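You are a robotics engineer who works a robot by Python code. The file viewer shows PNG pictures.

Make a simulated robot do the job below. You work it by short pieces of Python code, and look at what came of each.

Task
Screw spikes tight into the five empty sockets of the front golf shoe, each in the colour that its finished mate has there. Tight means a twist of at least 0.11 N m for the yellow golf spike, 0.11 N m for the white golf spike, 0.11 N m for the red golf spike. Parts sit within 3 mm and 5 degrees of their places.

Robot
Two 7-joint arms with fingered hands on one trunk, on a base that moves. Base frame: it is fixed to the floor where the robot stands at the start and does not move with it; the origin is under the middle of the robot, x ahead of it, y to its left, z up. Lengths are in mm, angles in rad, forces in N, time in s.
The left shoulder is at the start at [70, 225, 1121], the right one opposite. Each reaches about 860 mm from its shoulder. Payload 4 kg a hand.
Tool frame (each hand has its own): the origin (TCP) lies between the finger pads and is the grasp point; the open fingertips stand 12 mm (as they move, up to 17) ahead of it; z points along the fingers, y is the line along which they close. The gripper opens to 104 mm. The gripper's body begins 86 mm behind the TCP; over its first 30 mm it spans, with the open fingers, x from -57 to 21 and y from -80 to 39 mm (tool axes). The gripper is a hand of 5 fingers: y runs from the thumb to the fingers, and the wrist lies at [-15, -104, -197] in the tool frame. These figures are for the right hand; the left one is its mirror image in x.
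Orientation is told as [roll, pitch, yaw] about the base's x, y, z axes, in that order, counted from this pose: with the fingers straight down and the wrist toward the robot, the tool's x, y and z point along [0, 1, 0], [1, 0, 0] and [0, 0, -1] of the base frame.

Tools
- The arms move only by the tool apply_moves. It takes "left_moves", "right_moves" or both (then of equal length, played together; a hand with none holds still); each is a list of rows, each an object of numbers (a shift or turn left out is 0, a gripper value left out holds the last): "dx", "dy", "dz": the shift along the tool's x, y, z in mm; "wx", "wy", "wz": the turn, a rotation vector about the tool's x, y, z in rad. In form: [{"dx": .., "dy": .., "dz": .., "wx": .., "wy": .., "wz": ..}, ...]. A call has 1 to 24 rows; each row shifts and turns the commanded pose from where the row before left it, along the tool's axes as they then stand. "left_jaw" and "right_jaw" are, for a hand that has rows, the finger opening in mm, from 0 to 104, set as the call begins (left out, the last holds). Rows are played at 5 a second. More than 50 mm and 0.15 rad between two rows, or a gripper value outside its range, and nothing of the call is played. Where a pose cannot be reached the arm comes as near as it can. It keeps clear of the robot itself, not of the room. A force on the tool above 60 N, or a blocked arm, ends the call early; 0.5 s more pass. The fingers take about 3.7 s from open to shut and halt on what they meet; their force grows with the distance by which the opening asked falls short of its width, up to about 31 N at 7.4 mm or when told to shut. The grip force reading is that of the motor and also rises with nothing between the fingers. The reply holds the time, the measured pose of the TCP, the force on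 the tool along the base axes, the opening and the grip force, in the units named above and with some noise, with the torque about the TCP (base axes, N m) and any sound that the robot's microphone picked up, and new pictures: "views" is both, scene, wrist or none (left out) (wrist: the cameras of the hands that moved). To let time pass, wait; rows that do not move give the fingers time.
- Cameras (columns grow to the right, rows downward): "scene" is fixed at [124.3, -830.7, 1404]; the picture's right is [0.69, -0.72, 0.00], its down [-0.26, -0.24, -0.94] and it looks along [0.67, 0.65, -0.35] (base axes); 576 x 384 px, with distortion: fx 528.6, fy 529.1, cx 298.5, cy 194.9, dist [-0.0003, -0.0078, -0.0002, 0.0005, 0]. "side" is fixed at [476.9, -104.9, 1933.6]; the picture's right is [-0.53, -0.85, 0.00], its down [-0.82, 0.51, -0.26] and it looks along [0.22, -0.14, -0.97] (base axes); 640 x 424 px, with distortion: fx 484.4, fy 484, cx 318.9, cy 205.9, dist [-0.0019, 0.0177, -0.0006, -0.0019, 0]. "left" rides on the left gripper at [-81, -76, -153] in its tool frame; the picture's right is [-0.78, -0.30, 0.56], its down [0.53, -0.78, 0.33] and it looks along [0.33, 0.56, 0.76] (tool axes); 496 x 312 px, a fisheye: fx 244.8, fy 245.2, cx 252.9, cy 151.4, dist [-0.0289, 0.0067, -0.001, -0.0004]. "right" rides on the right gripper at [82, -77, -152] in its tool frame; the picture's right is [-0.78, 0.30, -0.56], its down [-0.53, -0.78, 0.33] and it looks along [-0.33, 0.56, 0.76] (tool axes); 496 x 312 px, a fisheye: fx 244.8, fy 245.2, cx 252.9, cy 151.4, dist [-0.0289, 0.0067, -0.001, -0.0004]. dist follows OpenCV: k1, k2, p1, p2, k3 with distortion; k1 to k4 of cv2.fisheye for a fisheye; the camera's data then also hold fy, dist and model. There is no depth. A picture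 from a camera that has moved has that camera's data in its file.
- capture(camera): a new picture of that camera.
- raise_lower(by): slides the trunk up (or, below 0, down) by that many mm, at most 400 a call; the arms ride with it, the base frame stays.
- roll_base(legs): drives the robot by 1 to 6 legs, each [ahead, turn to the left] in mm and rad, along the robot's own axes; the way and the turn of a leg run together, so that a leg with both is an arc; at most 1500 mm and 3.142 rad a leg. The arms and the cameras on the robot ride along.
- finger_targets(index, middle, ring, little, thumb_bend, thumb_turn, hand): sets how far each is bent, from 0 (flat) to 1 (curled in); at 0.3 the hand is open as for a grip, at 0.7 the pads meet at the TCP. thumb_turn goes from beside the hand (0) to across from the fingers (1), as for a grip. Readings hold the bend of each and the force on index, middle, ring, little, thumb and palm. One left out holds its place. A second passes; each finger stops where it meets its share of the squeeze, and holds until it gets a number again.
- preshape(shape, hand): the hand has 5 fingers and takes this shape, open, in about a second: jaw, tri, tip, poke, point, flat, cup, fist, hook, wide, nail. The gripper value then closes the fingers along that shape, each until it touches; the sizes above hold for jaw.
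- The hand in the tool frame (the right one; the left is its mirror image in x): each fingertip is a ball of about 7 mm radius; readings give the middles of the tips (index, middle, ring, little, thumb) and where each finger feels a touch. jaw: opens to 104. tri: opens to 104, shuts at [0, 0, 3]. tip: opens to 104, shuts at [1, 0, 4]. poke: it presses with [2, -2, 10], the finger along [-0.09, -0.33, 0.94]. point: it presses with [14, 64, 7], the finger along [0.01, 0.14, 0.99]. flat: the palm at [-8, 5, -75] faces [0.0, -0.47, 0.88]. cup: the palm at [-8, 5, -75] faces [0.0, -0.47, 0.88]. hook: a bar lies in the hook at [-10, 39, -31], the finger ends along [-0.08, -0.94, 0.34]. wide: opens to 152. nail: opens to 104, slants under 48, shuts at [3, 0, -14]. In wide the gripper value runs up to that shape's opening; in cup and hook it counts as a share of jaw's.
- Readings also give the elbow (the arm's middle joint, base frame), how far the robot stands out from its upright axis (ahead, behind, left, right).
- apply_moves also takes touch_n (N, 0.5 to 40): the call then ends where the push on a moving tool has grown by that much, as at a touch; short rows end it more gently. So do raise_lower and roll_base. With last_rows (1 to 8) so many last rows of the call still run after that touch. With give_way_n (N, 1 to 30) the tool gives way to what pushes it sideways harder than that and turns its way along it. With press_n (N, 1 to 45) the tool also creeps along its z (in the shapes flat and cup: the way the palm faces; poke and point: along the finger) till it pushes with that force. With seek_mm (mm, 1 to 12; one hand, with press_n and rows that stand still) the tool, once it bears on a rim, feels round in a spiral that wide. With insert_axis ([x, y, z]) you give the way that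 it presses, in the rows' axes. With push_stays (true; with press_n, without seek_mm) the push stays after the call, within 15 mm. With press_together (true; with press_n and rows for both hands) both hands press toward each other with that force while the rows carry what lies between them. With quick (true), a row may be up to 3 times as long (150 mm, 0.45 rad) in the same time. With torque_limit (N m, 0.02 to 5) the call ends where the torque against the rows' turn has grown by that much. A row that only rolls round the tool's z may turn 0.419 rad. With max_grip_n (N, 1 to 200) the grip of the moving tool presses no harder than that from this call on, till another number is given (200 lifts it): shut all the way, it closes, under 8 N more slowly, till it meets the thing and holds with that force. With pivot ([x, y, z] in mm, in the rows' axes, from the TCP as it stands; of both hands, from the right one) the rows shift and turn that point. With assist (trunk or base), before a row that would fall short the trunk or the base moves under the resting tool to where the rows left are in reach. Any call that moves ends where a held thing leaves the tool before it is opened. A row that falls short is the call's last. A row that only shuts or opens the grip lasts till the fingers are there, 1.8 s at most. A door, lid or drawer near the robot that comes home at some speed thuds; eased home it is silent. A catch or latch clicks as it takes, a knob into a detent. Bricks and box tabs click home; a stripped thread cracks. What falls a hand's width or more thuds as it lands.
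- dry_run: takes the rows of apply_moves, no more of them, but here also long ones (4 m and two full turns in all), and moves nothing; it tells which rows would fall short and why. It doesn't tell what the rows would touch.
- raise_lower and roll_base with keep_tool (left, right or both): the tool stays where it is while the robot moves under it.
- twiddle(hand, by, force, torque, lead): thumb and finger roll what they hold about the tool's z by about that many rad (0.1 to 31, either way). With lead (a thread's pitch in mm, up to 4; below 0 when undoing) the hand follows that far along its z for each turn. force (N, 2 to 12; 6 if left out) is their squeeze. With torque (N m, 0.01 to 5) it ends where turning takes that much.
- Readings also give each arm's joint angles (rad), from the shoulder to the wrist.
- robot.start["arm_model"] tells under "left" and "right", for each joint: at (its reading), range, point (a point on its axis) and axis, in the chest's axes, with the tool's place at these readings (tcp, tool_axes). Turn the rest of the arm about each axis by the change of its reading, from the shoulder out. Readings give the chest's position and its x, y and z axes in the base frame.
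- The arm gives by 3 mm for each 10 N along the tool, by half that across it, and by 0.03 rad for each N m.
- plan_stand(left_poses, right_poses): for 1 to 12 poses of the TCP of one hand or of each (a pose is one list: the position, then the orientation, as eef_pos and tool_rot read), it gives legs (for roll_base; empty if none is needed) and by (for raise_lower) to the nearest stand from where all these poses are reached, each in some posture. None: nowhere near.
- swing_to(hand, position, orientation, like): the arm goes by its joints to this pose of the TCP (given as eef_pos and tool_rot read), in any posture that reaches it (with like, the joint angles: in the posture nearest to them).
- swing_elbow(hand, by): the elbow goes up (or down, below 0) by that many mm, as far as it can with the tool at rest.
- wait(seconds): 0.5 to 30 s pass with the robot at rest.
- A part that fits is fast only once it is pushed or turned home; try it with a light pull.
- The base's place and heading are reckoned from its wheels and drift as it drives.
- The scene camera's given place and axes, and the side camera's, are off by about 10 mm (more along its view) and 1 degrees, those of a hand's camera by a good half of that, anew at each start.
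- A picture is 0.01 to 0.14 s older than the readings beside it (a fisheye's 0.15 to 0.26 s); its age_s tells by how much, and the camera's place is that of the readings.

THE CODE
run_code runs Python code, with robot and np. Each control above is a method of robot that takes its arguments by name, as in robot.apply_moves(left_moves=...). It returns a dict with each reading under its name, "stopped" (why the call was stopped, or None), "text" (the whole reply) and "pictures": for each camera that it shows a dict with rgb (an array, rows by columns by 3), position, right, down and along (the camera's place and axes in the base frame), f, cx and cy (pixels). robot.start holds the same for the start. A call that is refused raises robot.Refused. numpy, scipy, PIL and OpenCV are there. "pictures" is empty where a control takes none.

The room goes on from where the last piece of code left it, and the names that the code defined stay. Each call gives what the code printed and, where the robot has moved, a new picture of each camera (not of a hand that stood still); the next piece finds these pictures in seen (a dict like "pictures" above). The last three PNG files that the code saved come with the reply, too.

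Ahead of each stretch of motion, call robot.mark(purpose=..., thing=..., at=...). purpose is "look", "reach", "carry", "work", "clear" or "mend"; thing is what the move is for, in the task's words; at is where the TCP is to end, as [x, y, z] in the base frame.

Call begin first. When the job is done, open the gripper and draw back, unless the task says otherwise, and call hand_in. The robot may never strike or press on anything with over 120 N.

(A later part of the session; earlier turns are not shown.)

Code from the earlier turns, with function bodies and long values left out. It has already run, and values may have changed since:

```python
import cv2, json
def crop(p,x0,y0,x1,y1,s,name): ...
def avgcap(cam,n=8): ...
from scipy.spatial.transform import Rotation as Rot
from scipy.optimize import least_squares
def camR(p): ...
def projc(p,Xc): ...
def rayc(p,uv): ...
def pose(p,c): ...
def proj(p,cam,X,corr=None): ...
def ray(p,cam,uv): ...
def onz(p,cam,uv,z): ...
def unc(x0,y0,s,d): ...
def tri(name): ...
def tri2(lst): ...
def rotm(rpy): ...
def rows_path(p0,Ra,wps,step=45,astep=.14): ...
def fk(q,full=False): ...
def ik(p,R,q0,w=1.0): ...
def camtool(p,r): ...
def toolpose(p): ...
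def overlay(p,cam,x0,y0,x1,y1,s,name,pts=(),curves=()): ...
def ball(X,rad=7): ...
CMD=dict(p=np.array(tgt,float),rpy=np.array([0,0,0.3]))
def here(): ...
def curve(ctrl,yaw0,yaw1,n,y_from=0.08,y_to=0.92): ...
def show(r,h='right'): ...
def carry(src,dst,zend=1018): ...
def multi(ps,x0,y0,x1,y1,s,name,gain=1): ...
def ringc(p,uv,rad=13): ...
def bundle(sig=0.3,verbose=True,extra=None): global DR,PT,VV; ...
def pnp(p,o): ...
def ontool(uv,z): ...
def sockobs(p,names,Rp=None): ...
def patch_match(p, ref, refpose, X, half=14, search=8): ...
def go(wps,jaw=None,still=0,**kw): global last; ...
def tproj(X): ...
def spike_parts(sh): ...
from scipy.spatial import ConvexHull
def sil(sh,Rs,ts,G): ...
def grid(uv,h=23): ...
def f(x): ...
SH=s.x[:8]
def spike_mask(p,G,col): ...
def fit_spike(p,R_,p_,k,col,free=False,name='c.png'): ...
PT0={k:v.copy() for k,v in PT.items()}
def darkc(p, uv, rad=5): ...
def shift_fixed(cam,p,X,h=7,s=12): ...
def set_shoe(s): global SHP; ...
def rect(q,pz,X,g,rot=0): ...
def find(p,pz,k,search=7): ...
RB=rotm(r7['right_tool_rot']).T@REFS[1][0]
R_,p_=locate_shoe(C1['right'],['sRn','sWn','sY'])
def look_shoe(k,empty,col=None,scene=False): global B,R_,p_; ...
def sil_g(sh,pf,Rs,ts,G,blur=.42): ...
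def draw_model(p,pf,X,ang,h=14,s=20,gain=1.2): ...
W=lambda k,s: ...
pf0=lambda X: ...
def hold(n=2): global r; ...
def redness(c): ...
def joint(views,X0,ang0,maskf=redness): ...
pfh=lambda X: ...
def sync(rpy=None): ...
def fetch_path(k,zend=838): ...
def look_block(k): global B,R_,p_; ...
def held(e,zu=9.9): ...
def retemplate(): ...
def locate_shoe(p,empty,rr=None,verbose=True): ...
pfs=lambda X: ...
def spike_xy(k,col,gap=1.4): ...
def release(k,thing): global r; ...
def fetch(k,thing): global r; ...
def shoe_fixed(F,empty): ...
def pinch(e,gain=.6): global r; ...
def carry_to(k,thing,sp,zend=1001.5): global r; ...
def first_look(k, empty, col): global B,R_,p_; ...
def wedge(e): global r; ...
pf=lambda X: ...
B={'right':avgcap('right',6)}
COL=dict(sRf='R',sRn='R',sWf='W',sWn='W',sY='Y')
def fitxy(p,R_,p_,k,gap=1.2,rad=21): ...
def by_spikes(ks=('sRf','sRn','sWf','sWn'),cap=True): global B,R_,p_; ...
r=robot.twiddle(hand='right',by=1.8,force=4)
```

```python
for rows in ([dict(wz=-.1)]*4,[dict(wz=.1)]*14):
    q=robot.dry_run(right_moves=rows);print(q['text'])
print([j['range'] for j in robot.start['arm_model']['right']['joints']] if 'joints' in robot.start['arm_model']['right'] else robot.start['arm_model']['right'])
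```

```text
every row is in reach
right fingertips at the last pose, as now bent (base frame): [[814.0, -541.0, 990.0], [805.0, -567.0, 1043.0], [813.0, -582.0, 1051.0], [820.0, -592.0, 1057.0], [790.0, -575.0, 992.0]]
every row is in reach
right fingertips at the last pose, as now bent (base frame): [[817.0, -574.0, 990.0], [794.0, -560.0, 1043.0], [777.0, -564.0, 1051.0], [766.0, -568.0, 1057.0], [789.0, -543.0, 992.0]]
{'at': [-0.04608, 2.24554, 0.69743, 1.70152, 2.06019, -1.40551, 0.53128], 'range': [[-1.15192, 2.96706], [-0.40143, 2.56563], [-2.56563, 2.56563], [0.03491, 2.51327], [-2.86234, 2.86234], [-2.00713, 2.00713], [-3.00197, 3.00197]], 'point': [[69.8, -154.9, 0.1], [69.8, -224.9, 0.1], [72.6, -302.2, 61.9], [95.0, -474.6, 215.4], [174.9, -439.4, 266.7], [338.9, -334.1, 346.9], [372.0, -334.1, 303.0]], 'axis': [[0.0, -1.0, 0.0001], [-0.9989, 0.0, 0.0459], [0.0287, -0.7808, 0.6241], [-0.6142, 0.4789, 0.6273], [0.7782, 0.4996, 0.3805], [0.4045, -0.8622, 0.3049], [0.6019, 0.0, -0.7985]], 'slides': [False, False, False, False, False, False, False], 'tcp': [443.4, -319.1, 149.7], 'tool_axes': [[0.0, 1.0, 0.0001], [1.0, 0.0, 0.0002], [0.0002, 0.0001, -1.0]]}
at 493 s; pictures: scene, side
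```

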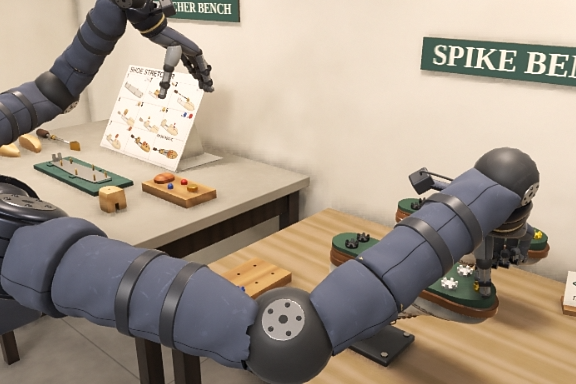

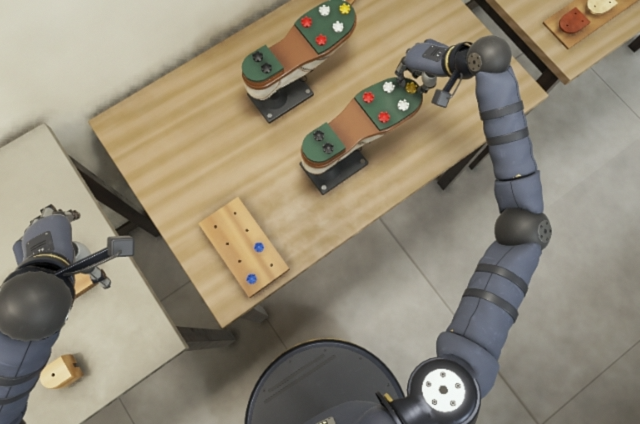

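```python
robot.mark(purpose='work',thing='yellow golf spike',at=[801.6,-558.9,994.4])
r=robot.apply_moves(right_moves=[dict(wz=-.08,dy=-.3),dict(wz=-.12,dy=-.3),dict(wz=-.12,dy=-.2),dict(wz=-.07),{}],right_jaw=26);show(r)
e=by_spikes()
if abs(e[0])<3 and abs(e[1])<3:
    wedge(e)
    e=by_spikes()
crop(B['right'],190,150,290,260,8,'a.png')
```

```text
t 494.9 stopped: None
   right_eef_pos: [800.8, -557.9, 996.3]
   right_tool_rot: [0.005, 0.003, 0.688]
   right_force: [0.2, 0.7, -0.2]
   right_wrist_torque: [0.01, 0.02, 0.02]
   right_gripper_width: 25.3
   right_gripper_force: 0.1
   right_finger forces: [0.1, 0.0, 0.0, 0.1, 0.0, 0.2]
   right_fingertips: [[0.2, 19.5, 3.9], [-8.8, -3.5, -46.5], [-25.7, -7.0, -56.4], [-37.2, -7.8, -61.4], [-0.3, -20.8, 4.0]]
   right_joint angles: [1.319, 1.007, -0.616, 0.775, 1.482, -1.632, -0.993]
shoe [-1.398 -1.218 -0.013] res [ 0.38  0.69 -0.03  0.21 -0.12 -0.38 -0.23 -0.53] {'sRf': (np.float64(6.4), np.float64(20.4)), 'sRn': (np.float64(59.6), np.float64(9.3)), 'sWf': (np.float64(2.1), np.float64(22.1)), 'sWn': (np.float64(9.5), np.float64(20.4))}
yellow socket [ 800.  -558.4  984.4] in tool [ 0.39 -0.8  11.62] extra gap 0.31 cross [0.04 0.33] legs 10.4 cost 13.3
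[800.4, -557.9, 996.4] 16.2 [7.9, 0.0, 0.0, 0.1, 6.7, 0.1]
t 498.3 stopped: None
   right_eef_pos: [800.3, -558.8, 995.7]
   right_tool_rot: [0.002, -0.001, 0.688]
   right_force: [-0.2, 1.9, 6.0]
   right_mean force: [0.34, 0.8, 5.01]
   right_wrist_torque: [-0.04, 0.02, -0.01]
   right_gripper_width: 17.7
   right_gripper_force: 12.0
   right_finger forces: [12.0, 0.0, 0.0, 0.1, 12.0, 0.0]
   right_fingertips: [[0.9, 16.8, 3.5], [-9.5, -2.6, -57.0], [-25.6, -5.1, -64.2], [-36.9, -6.8, -69.2], [1.3, -16.1, 3.7]]
   right_touch: [[0.7, 12.2, 4.9], -, -, -, [0.0, -11.2, 5.3]]
   right_joint angles: [1.312, 1.009, -0.611, 0.775, 1.485, -1.627, -0.995]
shoe [-0.822 -1.872 -0.012] res [ 0.29  0.55 -0.05  0.2  -0.11 -0.33 -0.13 -0.43] {'sRf': (np.float64(5.6), np.float64(22.3)), 'sRn': (np.float64(58.5), np.float64(14.6)), 'sWf': (np.float64(1.5), np.float64(19.1)), 'sWn': (np.float64(9.6), np.float64(16.5))}
yellow socket [ 800.7 -559.   984.4] in tool [-0.6  -0.28 10.37] extra gap -0.42 cross [0.09 0.73] legs 7.5 cost 59.0
at 498 s; pictures: scene, right, side, a.png
```

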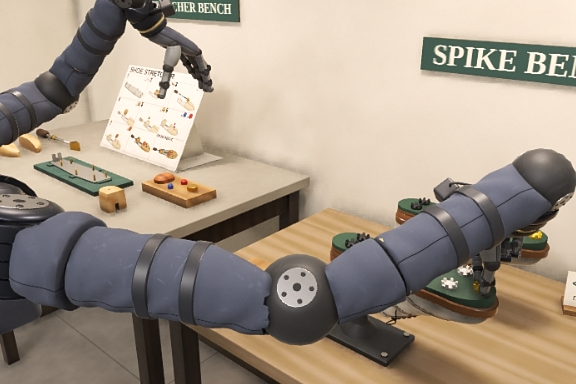

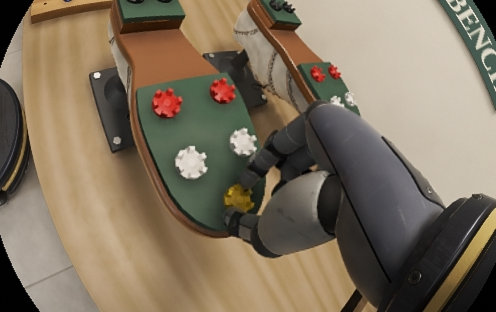

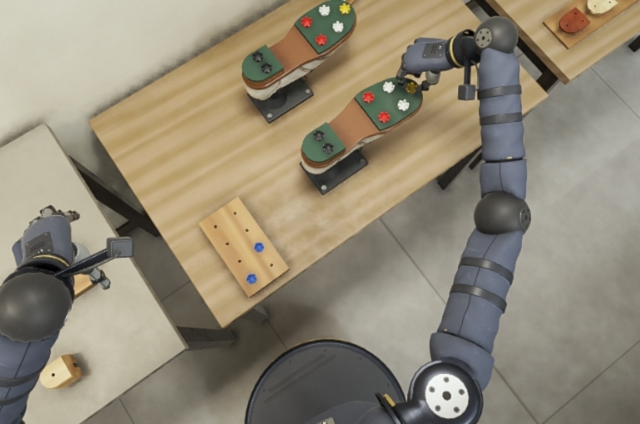

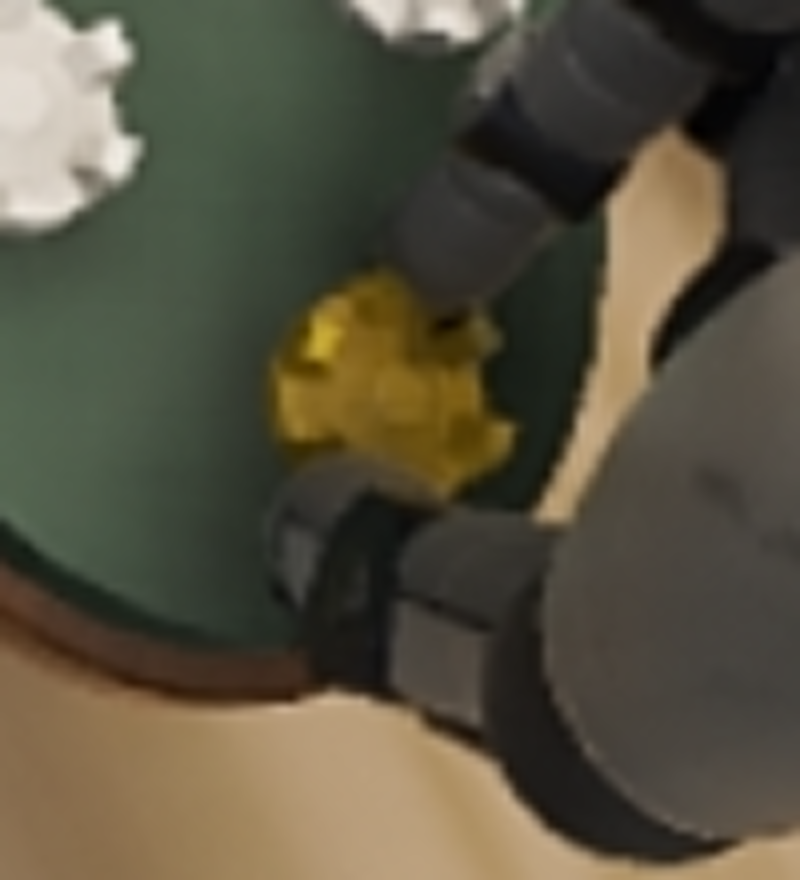

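```python
r=robot.apply_moves(right_moves=[{}]+[dict(wz=0.05)]*22+[{}],press_n=6,torque_limit=0.135);show(r)
T=hold(2);print(T)
e=by_spikes()
crop(B['right'],190,150,290,260,8,'a.png')
```

```text
t 501.8 stopped: stopped in row 11 (right hand): the torque grew by the amount asked; the commanded pose is now the measured one
   right_eef_pos: [801.3, -558.9, 996.6]
   right_tool_rot: [0.003, -0.007, 0.262]
   right_force: [0.2, 1.4, 4.6]
   right_wrist_torque: [-0.01, 0.01, 0.17]
   right_gripper_width: 17.0
   right_gripper_force: 5.3
   right_finger forces: [11.4, 0.0, 0.0, 0.0, 10.1, 0.0]
   right_fingertips: [[2.8, 14.2, 3.6], [-8.5, -2.2, -59.4], [-25.5, -4.7, -66.2], [-36.8, -5.0, -69.2], [-0.8, -16.2, 2.2]]
   right_touch: [[0.2, 11.2, 5.5], -, -, -, [0.0, -12.0, 4.9]]
   right_joint angles: [1.127, 1.141, -0.572, 1.119, 1.405, -1.41, -0.44]
   stopped in row 11 (right hand): the torque grew by the amount asked; the commanded pose is now the measured one
twist [0.17, 0.12, 0.08] force [-0.2, 0.66, 3.85] ['right_touch: [[0.4, 11.5, 6.1], -, -, -, [0.4, -12.8, 5.6]]']
0.12333333333333335
shoe [-0.638 -1.552 -0.015] res [ 0.33  0.4   0.    0.24 -0.32 -0.1  -0.01 -0.54] {'sRf': (np.float64(6.0), np.float64(15.8)), 'sRn': (np.float64(58.5), np.float64(10.3)), 'sWf': (np.float64(2.5), np.float64(20.7)), 'sWn': (np.float64(8.7), np.float64(13.0))}
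yellow socket [ 800.6 -558.7  984.4] in tool [-0.24 -1.36 11.39] extra gap -0.23 cross [0.5  0.81] legs 56.5 cost 53.6
at 503 s; pictures: scene, right, side, a.png
```

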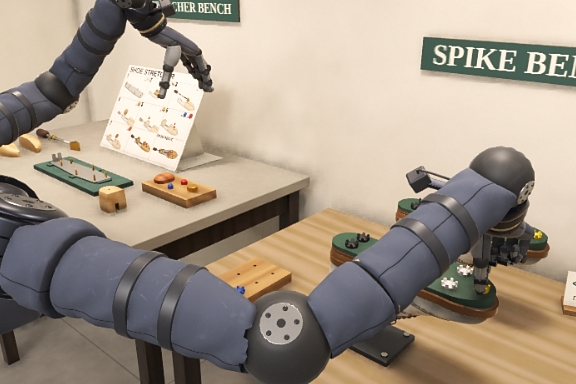

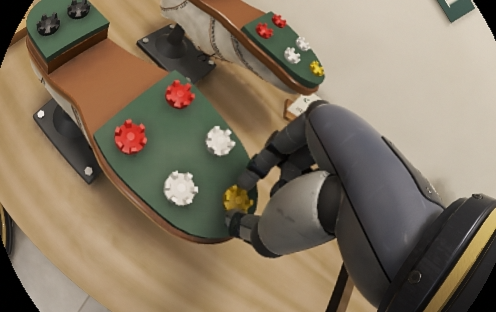

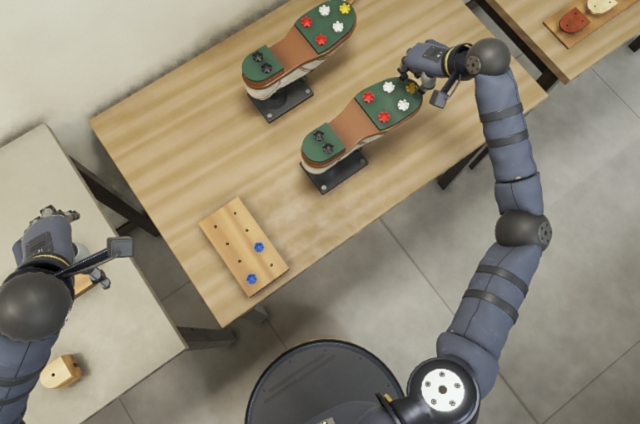

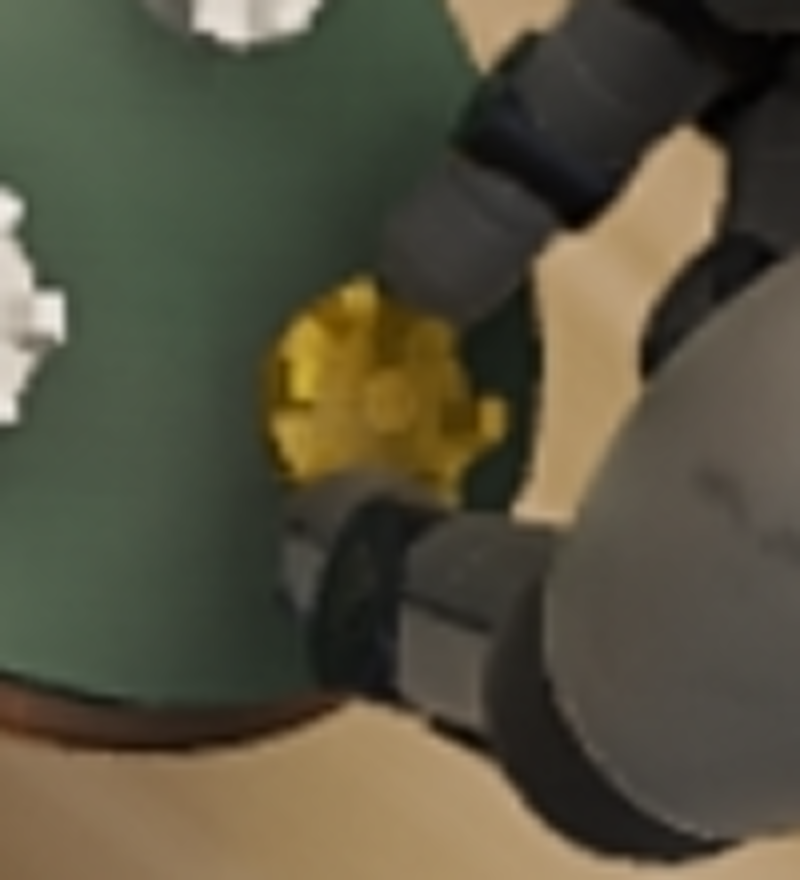

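```python
r=robot.apply_moves(right_moves=[{}]+[dict(wz=0.03)]*6+[{}],press_n=7,torque_limit=0.08);show(r)
T=hold(2);print(T)
e=by_spikes()
crop(B['right'],190,150,290,260,8,'a.png')
```

```text
t 504.8 stopped: stopped in row 7 (right hand): the torque grew by the amount asked; the commanded pose is now the measured one
   right_eef_pos: [801.7, -558.1, 997.2]
   right_tool_rot: [0.003, -0.011, 0.112]
   right_force: [-1.4, 0.0, 3.5]
   right_wrist_torque: [0.0, 0.02, 0.13]
   right_gripper_width: 15.4
   right_gripper_force: 5.3
   right_finger forces: [6.3, 0.0, 0.1, 0.0, 5.9, 0.1]
   right_fingertips: [[-0.7, 14.1, 4.2], [-7.2, -3.5, -56.6], [-25.0, -4.7, -62.7], [-35.9, -5.9, -68.7], [-1.4, -16.3, 3.2]]
   right_touch: [[0.4, 10.9, 7.0], -, -, -, [0.4, -11.8, 5.6]]
   right_joint angles: [1.093, 1.171, -0.574, 1.204, 1.339, -1.365, -0.243]
   stopped in row 7 (right hand): the torque grew by the amount asked; the commanded pose is now the measured one
twist [0.13, 0.15, 0.1] force [-0.86, 0.87, 3.81] ['right_touch: [[0.1, 10.5, 6.9], -, -, -, [0.0, -12.6, 6.0]]']
0.12666666666666668
shoe [-1.027 -0.913 -0.014] res [ 0.23  0.35 -0.01  0.17 -0.08 -0.14 -0.14 -0.38] {'sRf': (np.float64(7.1), np.float64(16.8)), 'sRn': (np.float64(59.8), np.float64(12.0)), 'sWf': (np.float64(3.0), np.float64(42.1)), 'sWn': (np.float64(8.7), np.float64(13.0))}
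yellow socket [ 800.3 -558.1  984.4] in tool [-0.21 -1.36 12.35] extra gap -0.16 cross [0.6  0.71] legs 58.5 cost 57.1
at 506 s; pictures: scene, right, side, a.png
```

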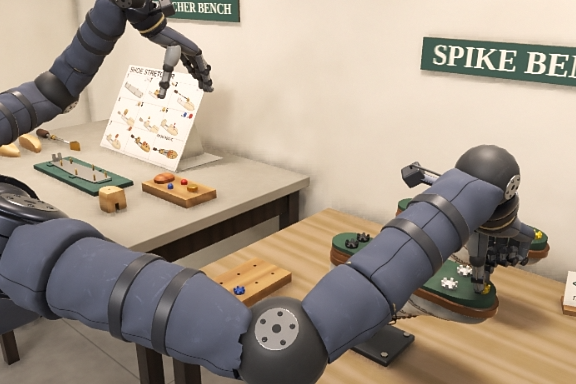

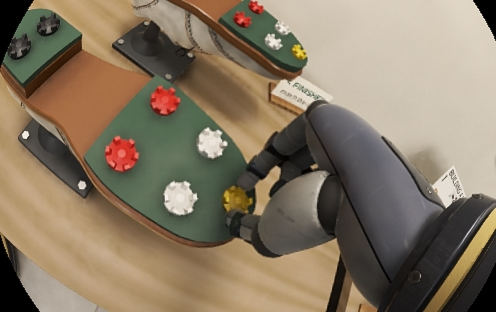

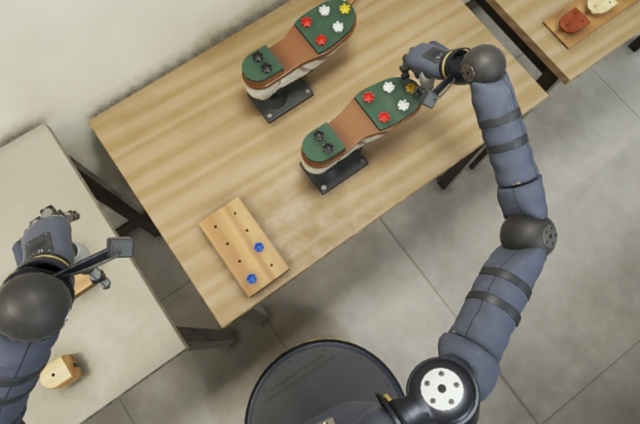

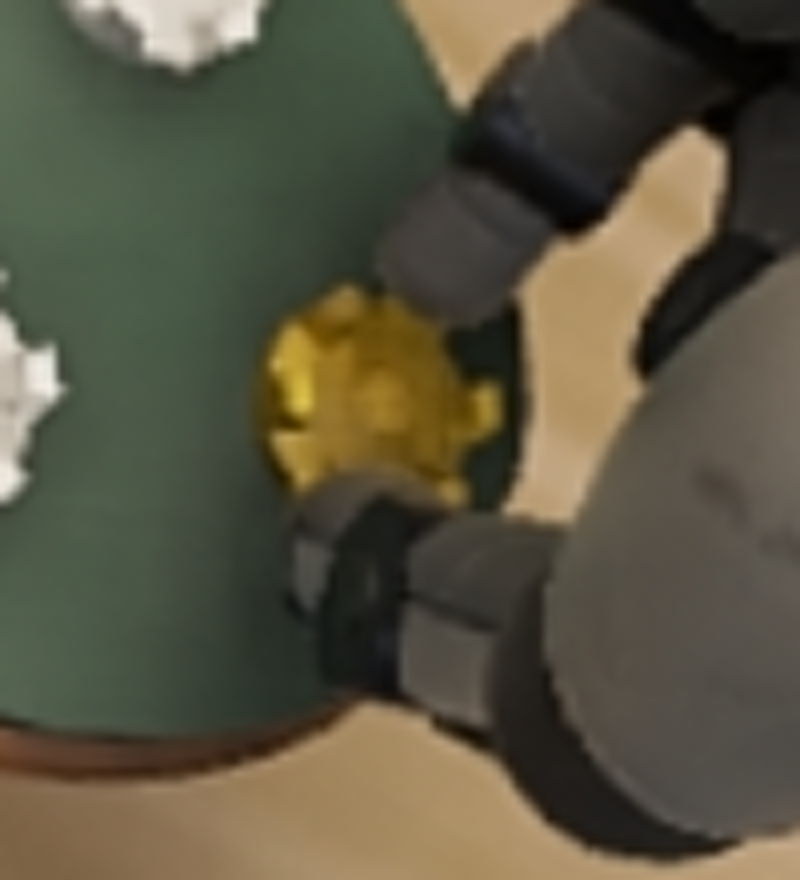

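```python
robot.mark(purpose='work',thing='yellow golf spike',at=[800.6,-558.5,994.6])
r=robot.apply_moves(right_moves=[dict(dz=-.8),{},dict(wz=-.08,dy=-.3),dict(wz=-.13,dy=-.3),dict(wz=-.13,dz=.5),dict(wz=-.08,dz=.8),{},{}],right_jaw=27);show(r)
e=by_spikes()
crop(B['right'],190,150,290,260,8,'a.png')
```

```text
t 509.4 stopped: None
   right_eef_pos: [803.0, -558.5, 993.0]
   right_tool_rot: [0.003, -0.008, 0.531]
   right_force: [0.4, -0.3, -0.6]
   right_mean force: [0.02, -0.16, 0.07]
   right_wrist_torque: [-0.02, 0.01, -0.01]
   right_gripper_width: 30.4
   right_gripper_force: 0.0
   right_finger forces: [0.0, 0.0, 0.0, 0.0, 0.1, 0.1]
   right_fingertips: [[0.2, 20.8, 3.9], [-9.1, -4.1, -46.5], [-25.1, -7.1, -54.9], [-37.9, -8.2, -62.2], [0.2, -22.1, 2.2]]
   right_joint angles: [1.216, 1.059, -0.562, 0.92, 1.464, -1.541, -0.792]
shoe [-2.41  -1.747 -0.012] res [ 0.77  0.92 -0.47  0.54  0.28 -0.61 -0.58 -0.85] {'sRf': (np.float64(5.9), np.float64(21.8)), 'sRn': (np.float64(59.3), np.float64(13.2)), 'sWf': (np.float64(2.4), np.float64(16.1)), 'sWn': (np.float64(8.6), np.float64(12.2))}
yellow socket [ 799.1 -558.9  984.4] in tool [ 0.96 -3.3   8.24] extra gap -0.50 cross [0.42 1.43] legs 0.3 cost 12.7
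at 509 s; pictures: scene, right, side, a.png
```

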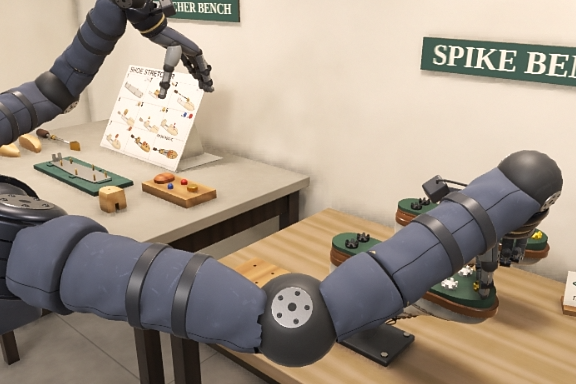

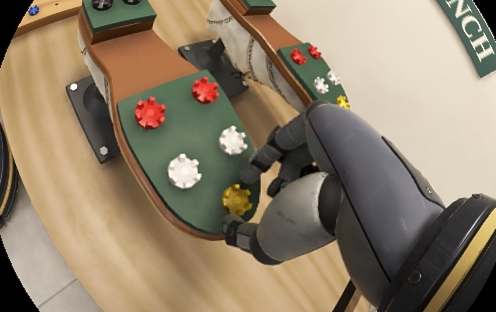

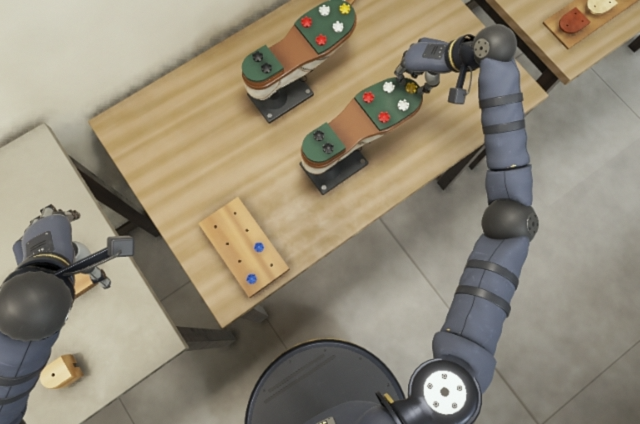

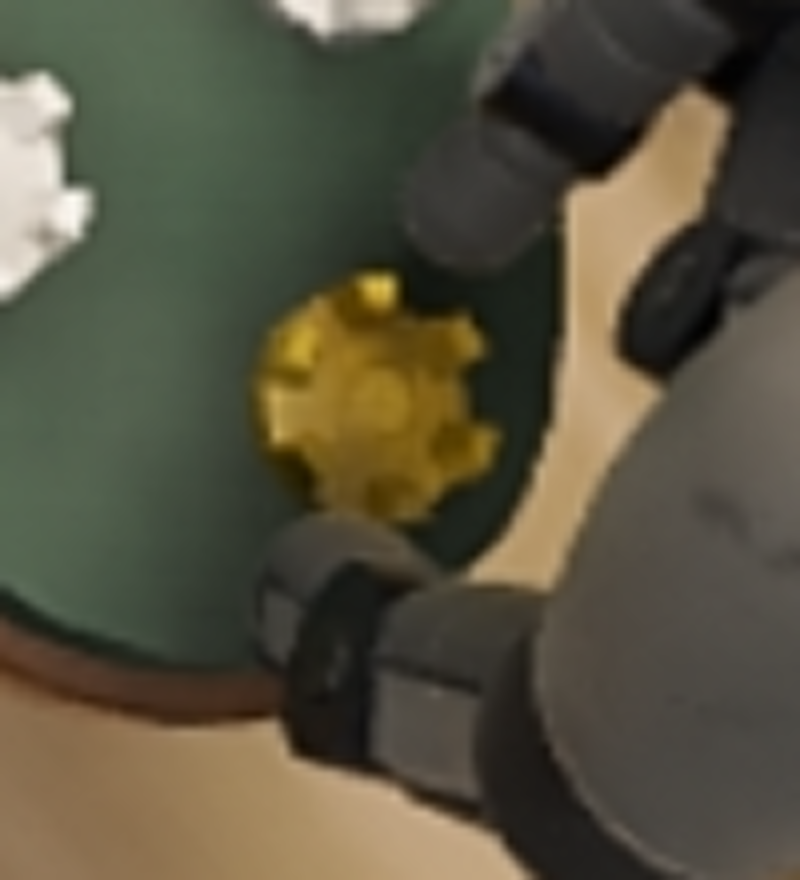

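```python
def five():
    global B,R_
    B={'right':avgcap('right',6)};p=B['right']
    R_=rotm(r['right_tool_rot'])@RB;pp=(np.array(r['right_eef_pos'])+toolpose(p)[1])/2+[0.2,0.7,-0.3]
    o={k:fitxy(p,R_,pp,k) for k in COL}
    U=np.array([tproj((o[k][0]+[0,0,5]-pp)@R_)[0] for k in COL])
    def f(x):
        X=np.array([Rot.from_rotvec([0,0,x[3]]).apply(PT0[k]-PT0['sY'])+[0,0,5] for k in COL])
        return ((tproj(X@R_+x[:3])-U)*np.array([1,1,1,1,2.])[:,None]).ravel()
    s=least_squares(f,[0,0,10,0],x_scale=[1,1,1,.01]);print('sY in tool',s.x.round(3),'res',s.fun.round(2),'toolpose',toolpose(p)[1].round(1),'legs',{k:round((v[1]-np.degrees(s.x[3]))%60,1) for k,v in o.items()});return s.x[:3]
e=five()
```

```text
sY in tool [ 0.574 -0.854 11.958 -0.012] res [-0.07 -0.36  0.21 -0.11 -0.25  0.16  0.22  0.23 -0.07  0.01] toolpose [ 801.3 -559.1  992.9] legs {'sRf': np.float64(5.9), 'sRn': np.float64(59.3), 'sWf': np.float64(2.4), 'sWn': np.float64(8.7), 'sY': np.float64(0.2)}
at 509 s; pictures: none, as the robot has not moved
```

```python
wedge(np.array([.9,-1.1,11.3]))
e=five()
crop(B['right'],190,150,290,260,8,'a.png')
```

```text
[801.8, -559.9, 994.5] 18.4 [8.9, 0.0, 0.1, 0.0, 7.8, 0.1]
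t 512.0 stopped: None
   right_eef_pos: [802.2, -559.2, 993.8]
   right_tool_rot: [0.001, -0.014, 0.529]
   right_force: [1.3, -0.3, 5.0]
   right_mean force: [1.14, -0.08, 5.12]
   right_wrist_torque: [0.01, -0.04, -0.02]
   right_gripper_width: 17.8
   right_gripper_force: 11.7
   right_finger forces: [13.6, 0.0, 0.1, 0.1, 11.9, 0.1]
   right_fingertips: [[1.2, 14.7, 3.6], [-7.2, -2.1, -57.8], [-25.6, -5.0, -65.2], [-37.6, -6.6, -71.0], [-0.1, -16.6, 3.0]]
   right_touch: [[0.8, 12.2, 5.9], -, -, -, [-1.0, -12.0, 2.8]]
   right_joint angles: [1.203, 1.068, -0.555, 0.934, 1.473, -1.532, -0.789]
sY in tool [ 0.315 -0.272 10.691 -0.018] res [-0.17 -0.27  0.27 -0.17 -0.41  0.21  0.19  0.06  0.03  0.08] toolpose [ 801.  -559.   993.2] legs {'sRf': np.float64(6.5), 'sRn': np.float64(59.2), 'sWf': np.float64(0.7), 'sWn': np.float64(8.5), 'sY': np.float64(55.4)}
at 512 s; pictures: scene, right, side, a.png
```

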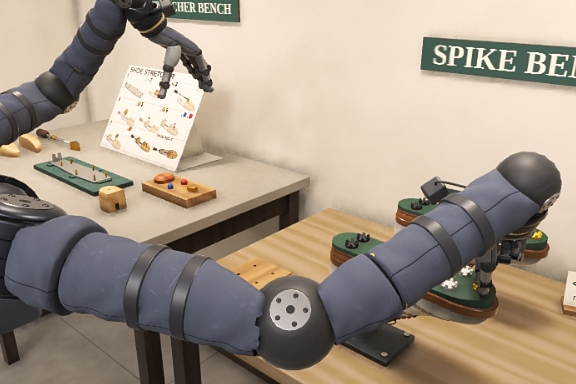

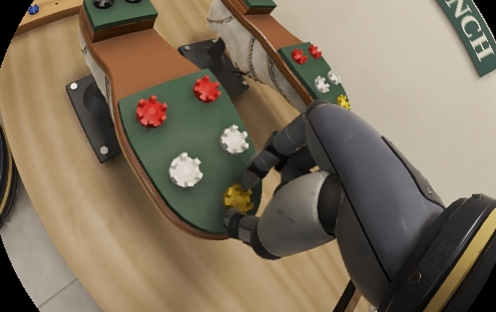

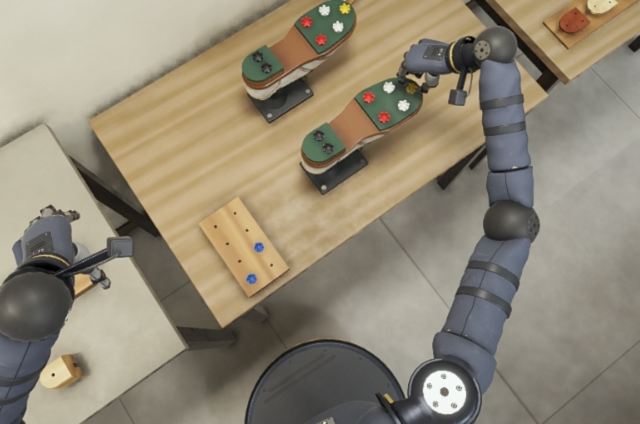

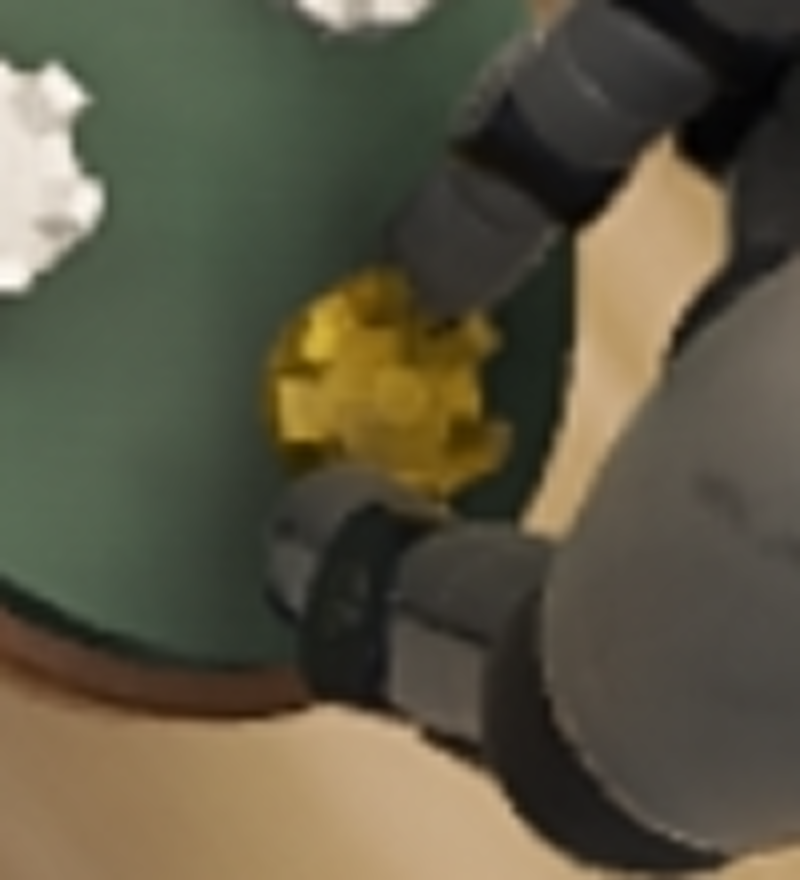

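```python
r=robot.apply_moves(right_moves=[{},{}]+[dict(wz=0.05)]*9+[{}],press_n=8,torque_limit=0.155);show(r)
T=hold(2);print(T)
e=five()
crop(B['right'],190,150,290,260,8,'a.png')
```

```text
t 515.0 stopped: stopped in row 10 (right hand): the torque grew by the amount asked; the commanded pose is now the measured one
   right_eef_pos: [802.3, -558.9, 993.9]
   right_tool_rot: [0.003, -0.016, 0.191]
   right_force: [0.5, 0.9, 2.5]
   right_wrist_torque: [0.0, 0.06, 0.2]
   right_gripper_width: 17.5
   right_gripper_force: 12.0
   right_finger forces: [11.5, 0.0, 0.1, 0.1, 12.3, 0.0]
   right_fingertips: [[0.4, 14.9, 4.0], [-7.7, -1.5, -59.4], [-25.6, -5.0, -65.2], [-37.6, -6.6, -71.0], [-0.8, -18.5, 3.5]]
   right_touch: [[0.2, 9.9, 4.1], -, -, -, [-0.7, -12.6, 4.3]]
   right_joint angles: [1.077, 1.157, -0.541, 1.176, 1.37, -1.379, -0.344]
   stopped in row 10 (right hand): the torque grew by the amount asked; the commanded pose is now the measured one
twist [0.2, 0.15, 0.21] force [-0.11, 0.08, 2.9] ['right_touch: [[0.0, 9.8, 4.4], -, -, -, [-1.2, -14.0, 3.9]]']
0.18666666666666665
sY in tool [-0.13  -1.37  10.273 -0.019] res [-0.24 -0.28  0.18 -0.16 -0.27  0.28  0.31  0.   -0.02  0.08] toolpose [ 799.3 -559.5  994. ] legs {'sRf': np.float64(6.1), 'sRn': np.float64(58.8), 'sWf': np.float64(1.8), 'sWn': np.float64(9.0), 'sY': np.float64(57.3)}
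at 516 s; pictures: scene, right, side, a.png
```

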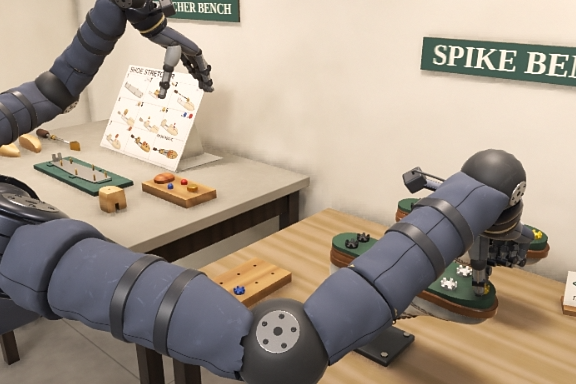

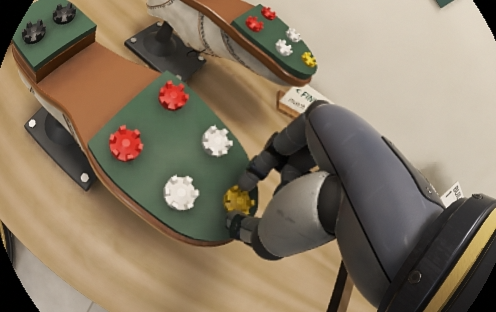

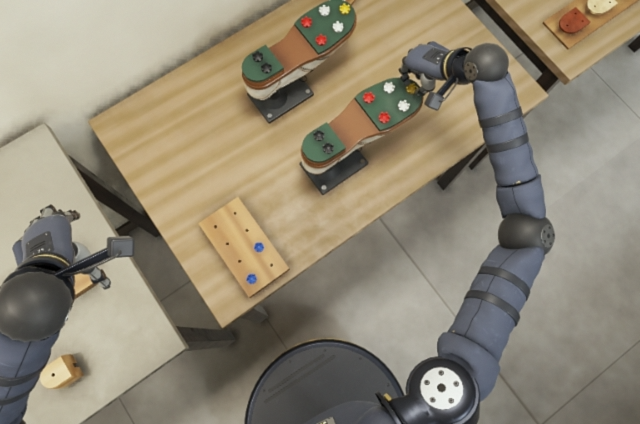

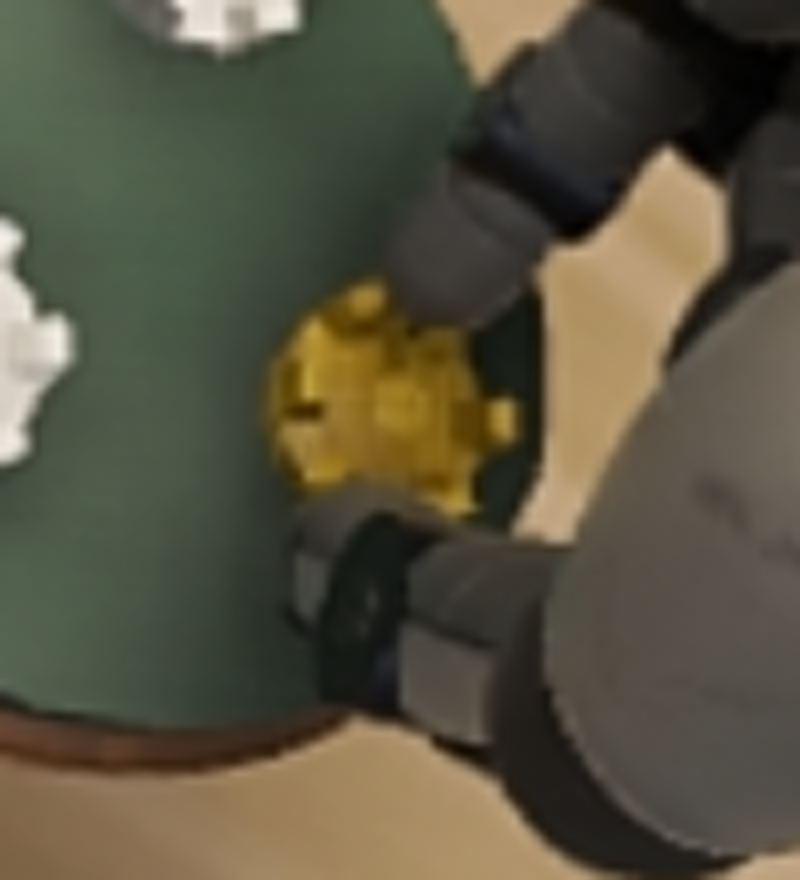

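```python
set_shoe([-.6,-1.6,-.017])
sync();p0=CMD['p'].copy();y0=CMD['rpy'][2];tg=PT['sWn'].copy()
robot.mark(purpose='clear',thing='yellow golf spike',at=[float(p0[0]),float(p0[1]),1006.])
r=robot.apply_moves(right_moves=[dict(dz=-1),dict(dz=-1.5),dict(dz=-2.5),dict(dz=-3.5),dict(dz=-4)],right_jaw=31);show(r)
CMD['p']=p0+[0,0,12.5]
if max(r['right_finger forces'])<1:
    robot.mark(purpose='reach',thing='white golf spike',at=[float(tg[0]),float(tg[1]),995.5])
    wps=[]
    for s,z in zip((.03,.14,.33,.57,.79,.94,1.),(1010.5,1013.5,1015,1015,1014,1011,1007.5)):
        q=p0+(tg-p0)*s;wps.append(([q[0],q[1],z],[0,-.016*(1-s),y0+(.62-y0)*s]))
    r=go(wps,still=1)
    e=five()
    crop(B['right'],170,130,290,260,7,'a.png')
```

```text
t 518.2 stopped: None
   right_eef_pos: [800.5, -558.9, 1003.9]
   right_tool_rot: [0.004, -0.016, 0.181]
   right_force: [0.8, 0.2, 0.4]
   right_wrist_torque: [-0.01, 0.04, 0.07]
   right_gripper_width: 31.1
   right_gripper_force: 0.1
   right_finger forces: [0.0, 0.0, 0.0, 0.1, 0.0, 0.0]
   right_fingertips: [[0.3, 23.3, 4.2], [-8.3, -4.1, -47.0], [-24.9, -7.6, -57.0], [-37.2, -7.9, -62.1], [-0.4, -24.6, 2.9]]
   right_joint angles: [1.105, 1.155, -0.541, 1.175, 1.356, -1.403, -0.332]
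t 520.0 stopped: None
   right_eef_pos: [777.5, -519.4, 1005.3]
   right_tool_rot: [-0.002, -0.008, 0.615]
   right_force: [-1.0, 0.0, 0.4]
   right_wrist_torque: [-0.01, -0.02, 0.02]
   right_gripper_width: 31.1
   right_gripper_force: 0.1
   right_finger forces: [0.0, 0.0, 0.0, 0.0, 0.0, 0.1]
   right_fingertips: [[0.3, 23.3, 4.2], [-8.3, -4.1, -47.0], [-24.9, -7.6, -57.0], [-37.2, -7.9, -62.1], [-0.4, -24.6, 2.9]]
   right_joint angles: [1.094, 1.136, -0.499, 1.169, 1.552, -1.56, -0.7]
sY in tool [-45.364  -3.654  20.333  -0.001] res [-0.11 -1.15  0.33  0.16 -0.01 -0.44  1.64  0.65 -1.02  0.3 ] toolpose [ 777.4 -521.6 1005.4] legs {'sRf': np.float64(6.3), 'sRn': np.float64(58.0), 'sWf': np.float64(3.8), 'sWn': np.float64(1.3), 'sY': np.float64(40.0)}
at 520 s; pictures: scene, right, side, a.png
```

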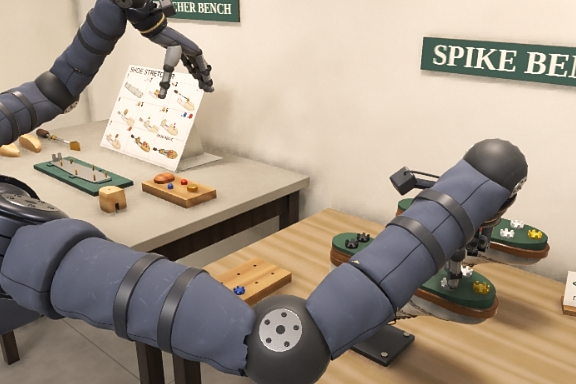

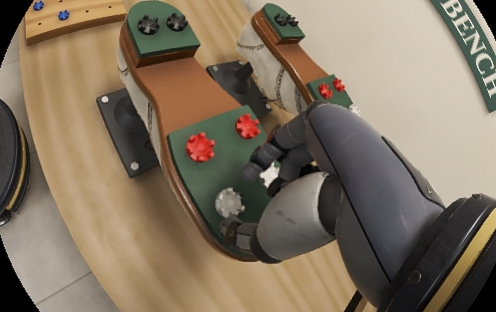

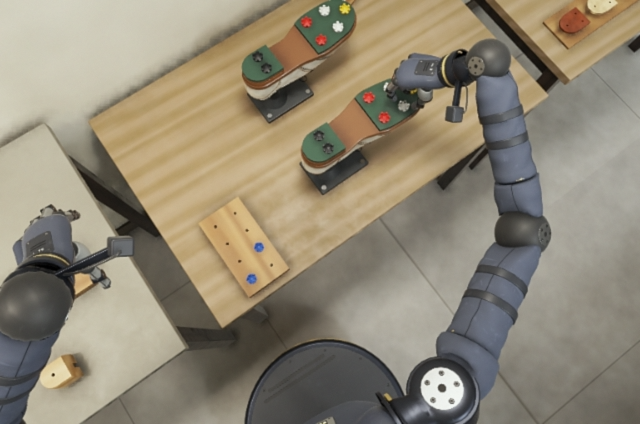

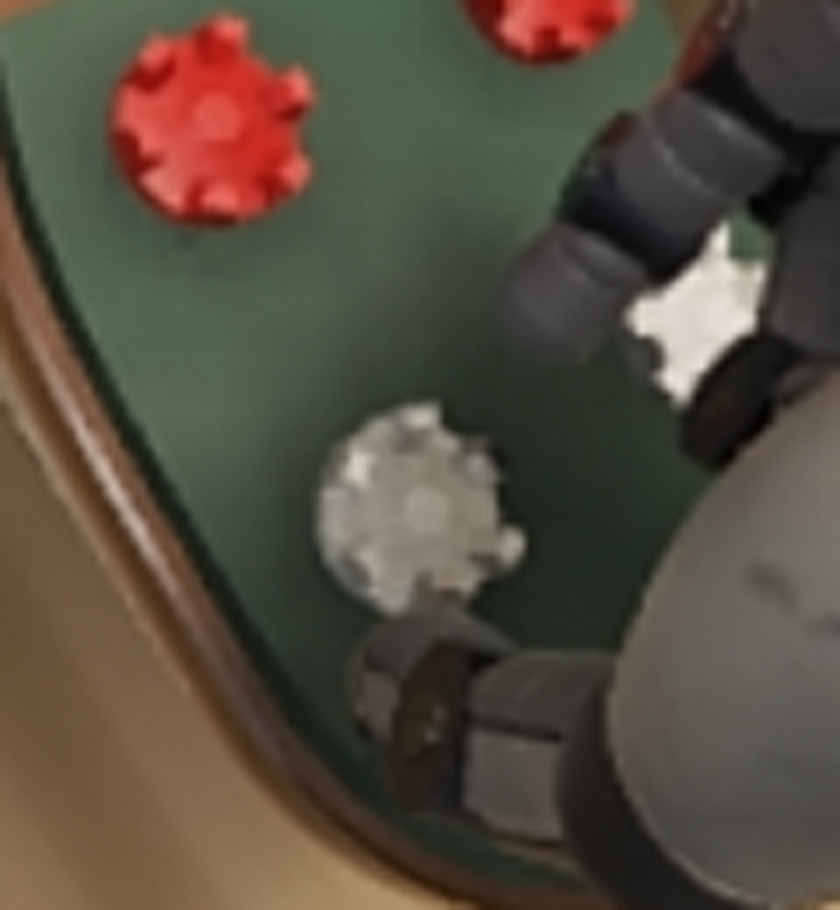

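```python
def mask2(p,G,col):
    c=p['rgbf'][G[:,1],G[:,0]]
    if col=='Y': return np.clip(((c[:,0]-c[:,2])/(c[:,0]+c[:,2]+20)-.27)/.2,0,1)
    if col=='R': return spike_mask(p,G,col)
    Rr=p['rgbf'][:,:,0];k=np.ones((3,3),np.uint8)
    mx=cv2.dilate(Rr,k)[G[:,1],G[:,0]];mn=cv2.erode(Rr,k)[G[:,1],G[:,0]]
    ch=np.clip((c[:,0]/(c[:,1]+1)-.86)/.1,0,1)
    edge=(mx-mn>30)&(mn<80)
    return np.where(edge,np.clip((c[:,0]-mn)/np.minimum(mx-mn,70),0,1),ch)
def fitxy2(p,R_,p_,k,gap=1.2,rad=20,name=None):
    G=grid(tproj((PT[k]+[0,0,5]-p_)@R_)[0],rad);m=mask2(p,G,COL[k])
    mdl=lambda x:(R_.T@Rot.from_rotvec([0,0,x[2]]).as_matrix(),R_.T@(PT[k]+[x[0],x[1],gap]-p_))
    s=min((least_squares(lambda x:sil(SH,*mdl(x),G)-m,[0,0,a],x_scale=[1,1,.1],max_nfev=15) for a in(0.05,.4,.75)),key=lambda s:s.cost)
    if name:
        Rs,ts=mdl(s.x);cv=[]
        for q in spike_parts(SH):
            uv=tproj(q@Rs.T+ts);cv.append(uv[ConvexHull(uv).vertices])
        x,y=G.mean(0).astype(int);overlay(dict(rgb=np.clip(p['rgbf']*1.2,0,255).astype(np.uint8)),'right',x-24,y-24,x+24,y+24,16,name,curves=cv)
    X=PT[k]+[s.x[0],s.x[1],0];print(k,'in tool',(R_.T@(X-p_)).round(2),'legs world %.1f'%(np.degrees(s.x[2])%60),'cost %.1f'%s.cost)
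    return X,np.degrees(s.x[2]),s.cost
def some(k0,ks):
    global B,R_
    B={'right':avgcap('right',8)};p=B['right']
    R_=rotm(r['right_tool_rot'])@RB;pp=(np.array(r['right_eef_pos'])+toolpose(p)[1])/2+[0.2,0.7,-0.3]
    o={k:fitxy2(p,R_,pp,k,name='c.png' if k==k0 else None) for k in ks}
    U=np.array([tproj((o[k][0]+[0,0,5]-pp)@R_)[0] for k in ks])
    def f(x):
        X=np.array([Rot.from_rotvec([0,0,x[3]]).apply(PT0[k]-PT0[k0])+[0,0,5] for k in ks])
        return ((tproj(X@R_+x[:3])-U)*np.array([2. if k==k0 else 1 for k in ks])[:,None]).ravel()
    s=least_squares(f,[0,0,10,0],x_scale=[1,1,1,.01]);print(k0,'in tool',s.x.round(3),'res',s.fun.round(2));return s.x[:3]
e=some('sWn',['sRf','sRn','sWn'])
```

```text
sRf in tool [12.03 71.88 21.25] legs world 6.2 cost 20.3
sRn in tool [42.34 25.38 20.73] legs world 57.9 cost 7.1
sWn in tool [ 1.55 -2.96 20.62] legs world 8.2 cost 64.5
sWn in tool [ 1.105 -2.545 21.635 -0.026] res [-0.01  0.08 -0.07 -0.06  0.04 -0.  ]
at 520 s; pictures: c.png
```

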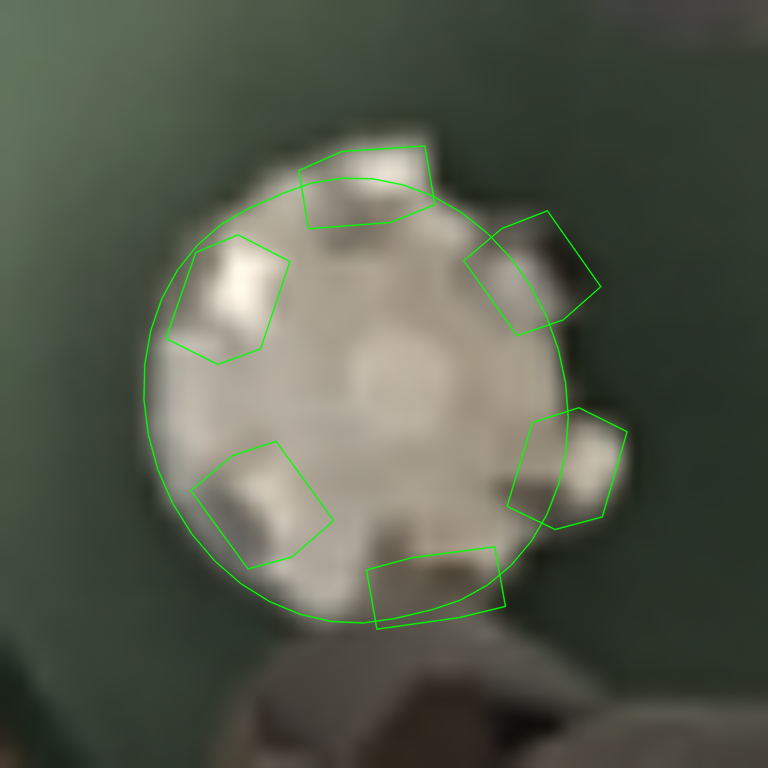

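```python
r=robot.apply_moves(right_moves=[dict(dx=.5,dy=-1.1,dz=2),dict(dx=.4,dy=-.8,dz=3.3),dict(dz=2.8),dict(dz=1.5),{}],right_jaw=27);show(r)
e=some('sWn',['sRf','sRn','sWn'])
if abs(e[0])<3 and abs(e[1])<3 and 10<e[2]<14:
    e[2]-=.7
    wedge(e)
    B={'right':avgcap('right',8)};W0=B['right'];yW0=r['right_tool_rot'][2]
crop(B['right'],190,150,290,260,8,'a.png')
```

```text
t 521.2 stopped: None
   right_eef_pos: [773.5, -521.1, 997.0]
   right_tool_rot: [-0.002, -0.008, 0.613]
   right_force: [-0.7, -0.3, -0.2]
   right_wrist_torque: [0.01, 0.03, 0.0]
   right_gripper_width: 25.7
   right_gripper_force: 0.1
   right_finger forces: [0.1, 0.0, 0.0, 0.0, 0.1, 0.0]
   right_fingertips: [[0.3, 21.7, 4.0], [-8.3, -4.1, -47.0], [-25.0, -6.7, -55.4], [-35.8, -9.0, -60.5], [0.2, -21.5, 2.8]]
   right_joint angles: [1.054, 1.152, -0.49, 1.189, 1.567, -1.539, -0.7]
sRf in tool [10.91 74.85 12.36] legs world 5.0 cost 37.0
sRn in tool [41.05 28.41 11.84] legs world 57.9 cost 8.1
sWn in tool [ 0.35  0.64 11.74] legs world 7.7 cost 102.7
sWn in tool [-0.686  1.621 13.997 -0.024] res [-0.15  0.03  0.12 -0.13  0.    0.06]
[775.5, -519.2, 994.6] 17.2 [10.6, 0.1, 0.0, 0.0, 9.6, 0.0]
t 523.8 stopped: None
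   right_eef_pos: [775.6, -519.4, 994.1]
   right_tool_rot: [-0.004, -0.01, 0.612]
   right_force: [-0.3, 1.3, 4.7]
   right_mean force: [0.11, 0.54, 4.93]
   right_wrist_torque: [0.0, 0.03, -0.03]
   right_gripper_width: 16.2
   right_gripper_force: 11.8
   right_finger forces: [13.1, 0.0, 0.1, 0.1, 12.9, 0.1]
   right_fingertips: [[1.3, 15.4, 3.8], [-9.2, -1.9, -58.5], [-25.3, -4.6, -64.6], [-36.8, -5.9, -70.3], [0.8, -16.5, 3.3]]
   right_touch: [[0.2, 12.2, 5.3], -, -, -, [0.3, -11.9, 4.3]]
   right_joint angles: [1.047, 1.148, -0.49, 1.187, 1.566, -1.529, -0.703]
at 524 s; pictures: scene, right, side, c.png, a.png
```

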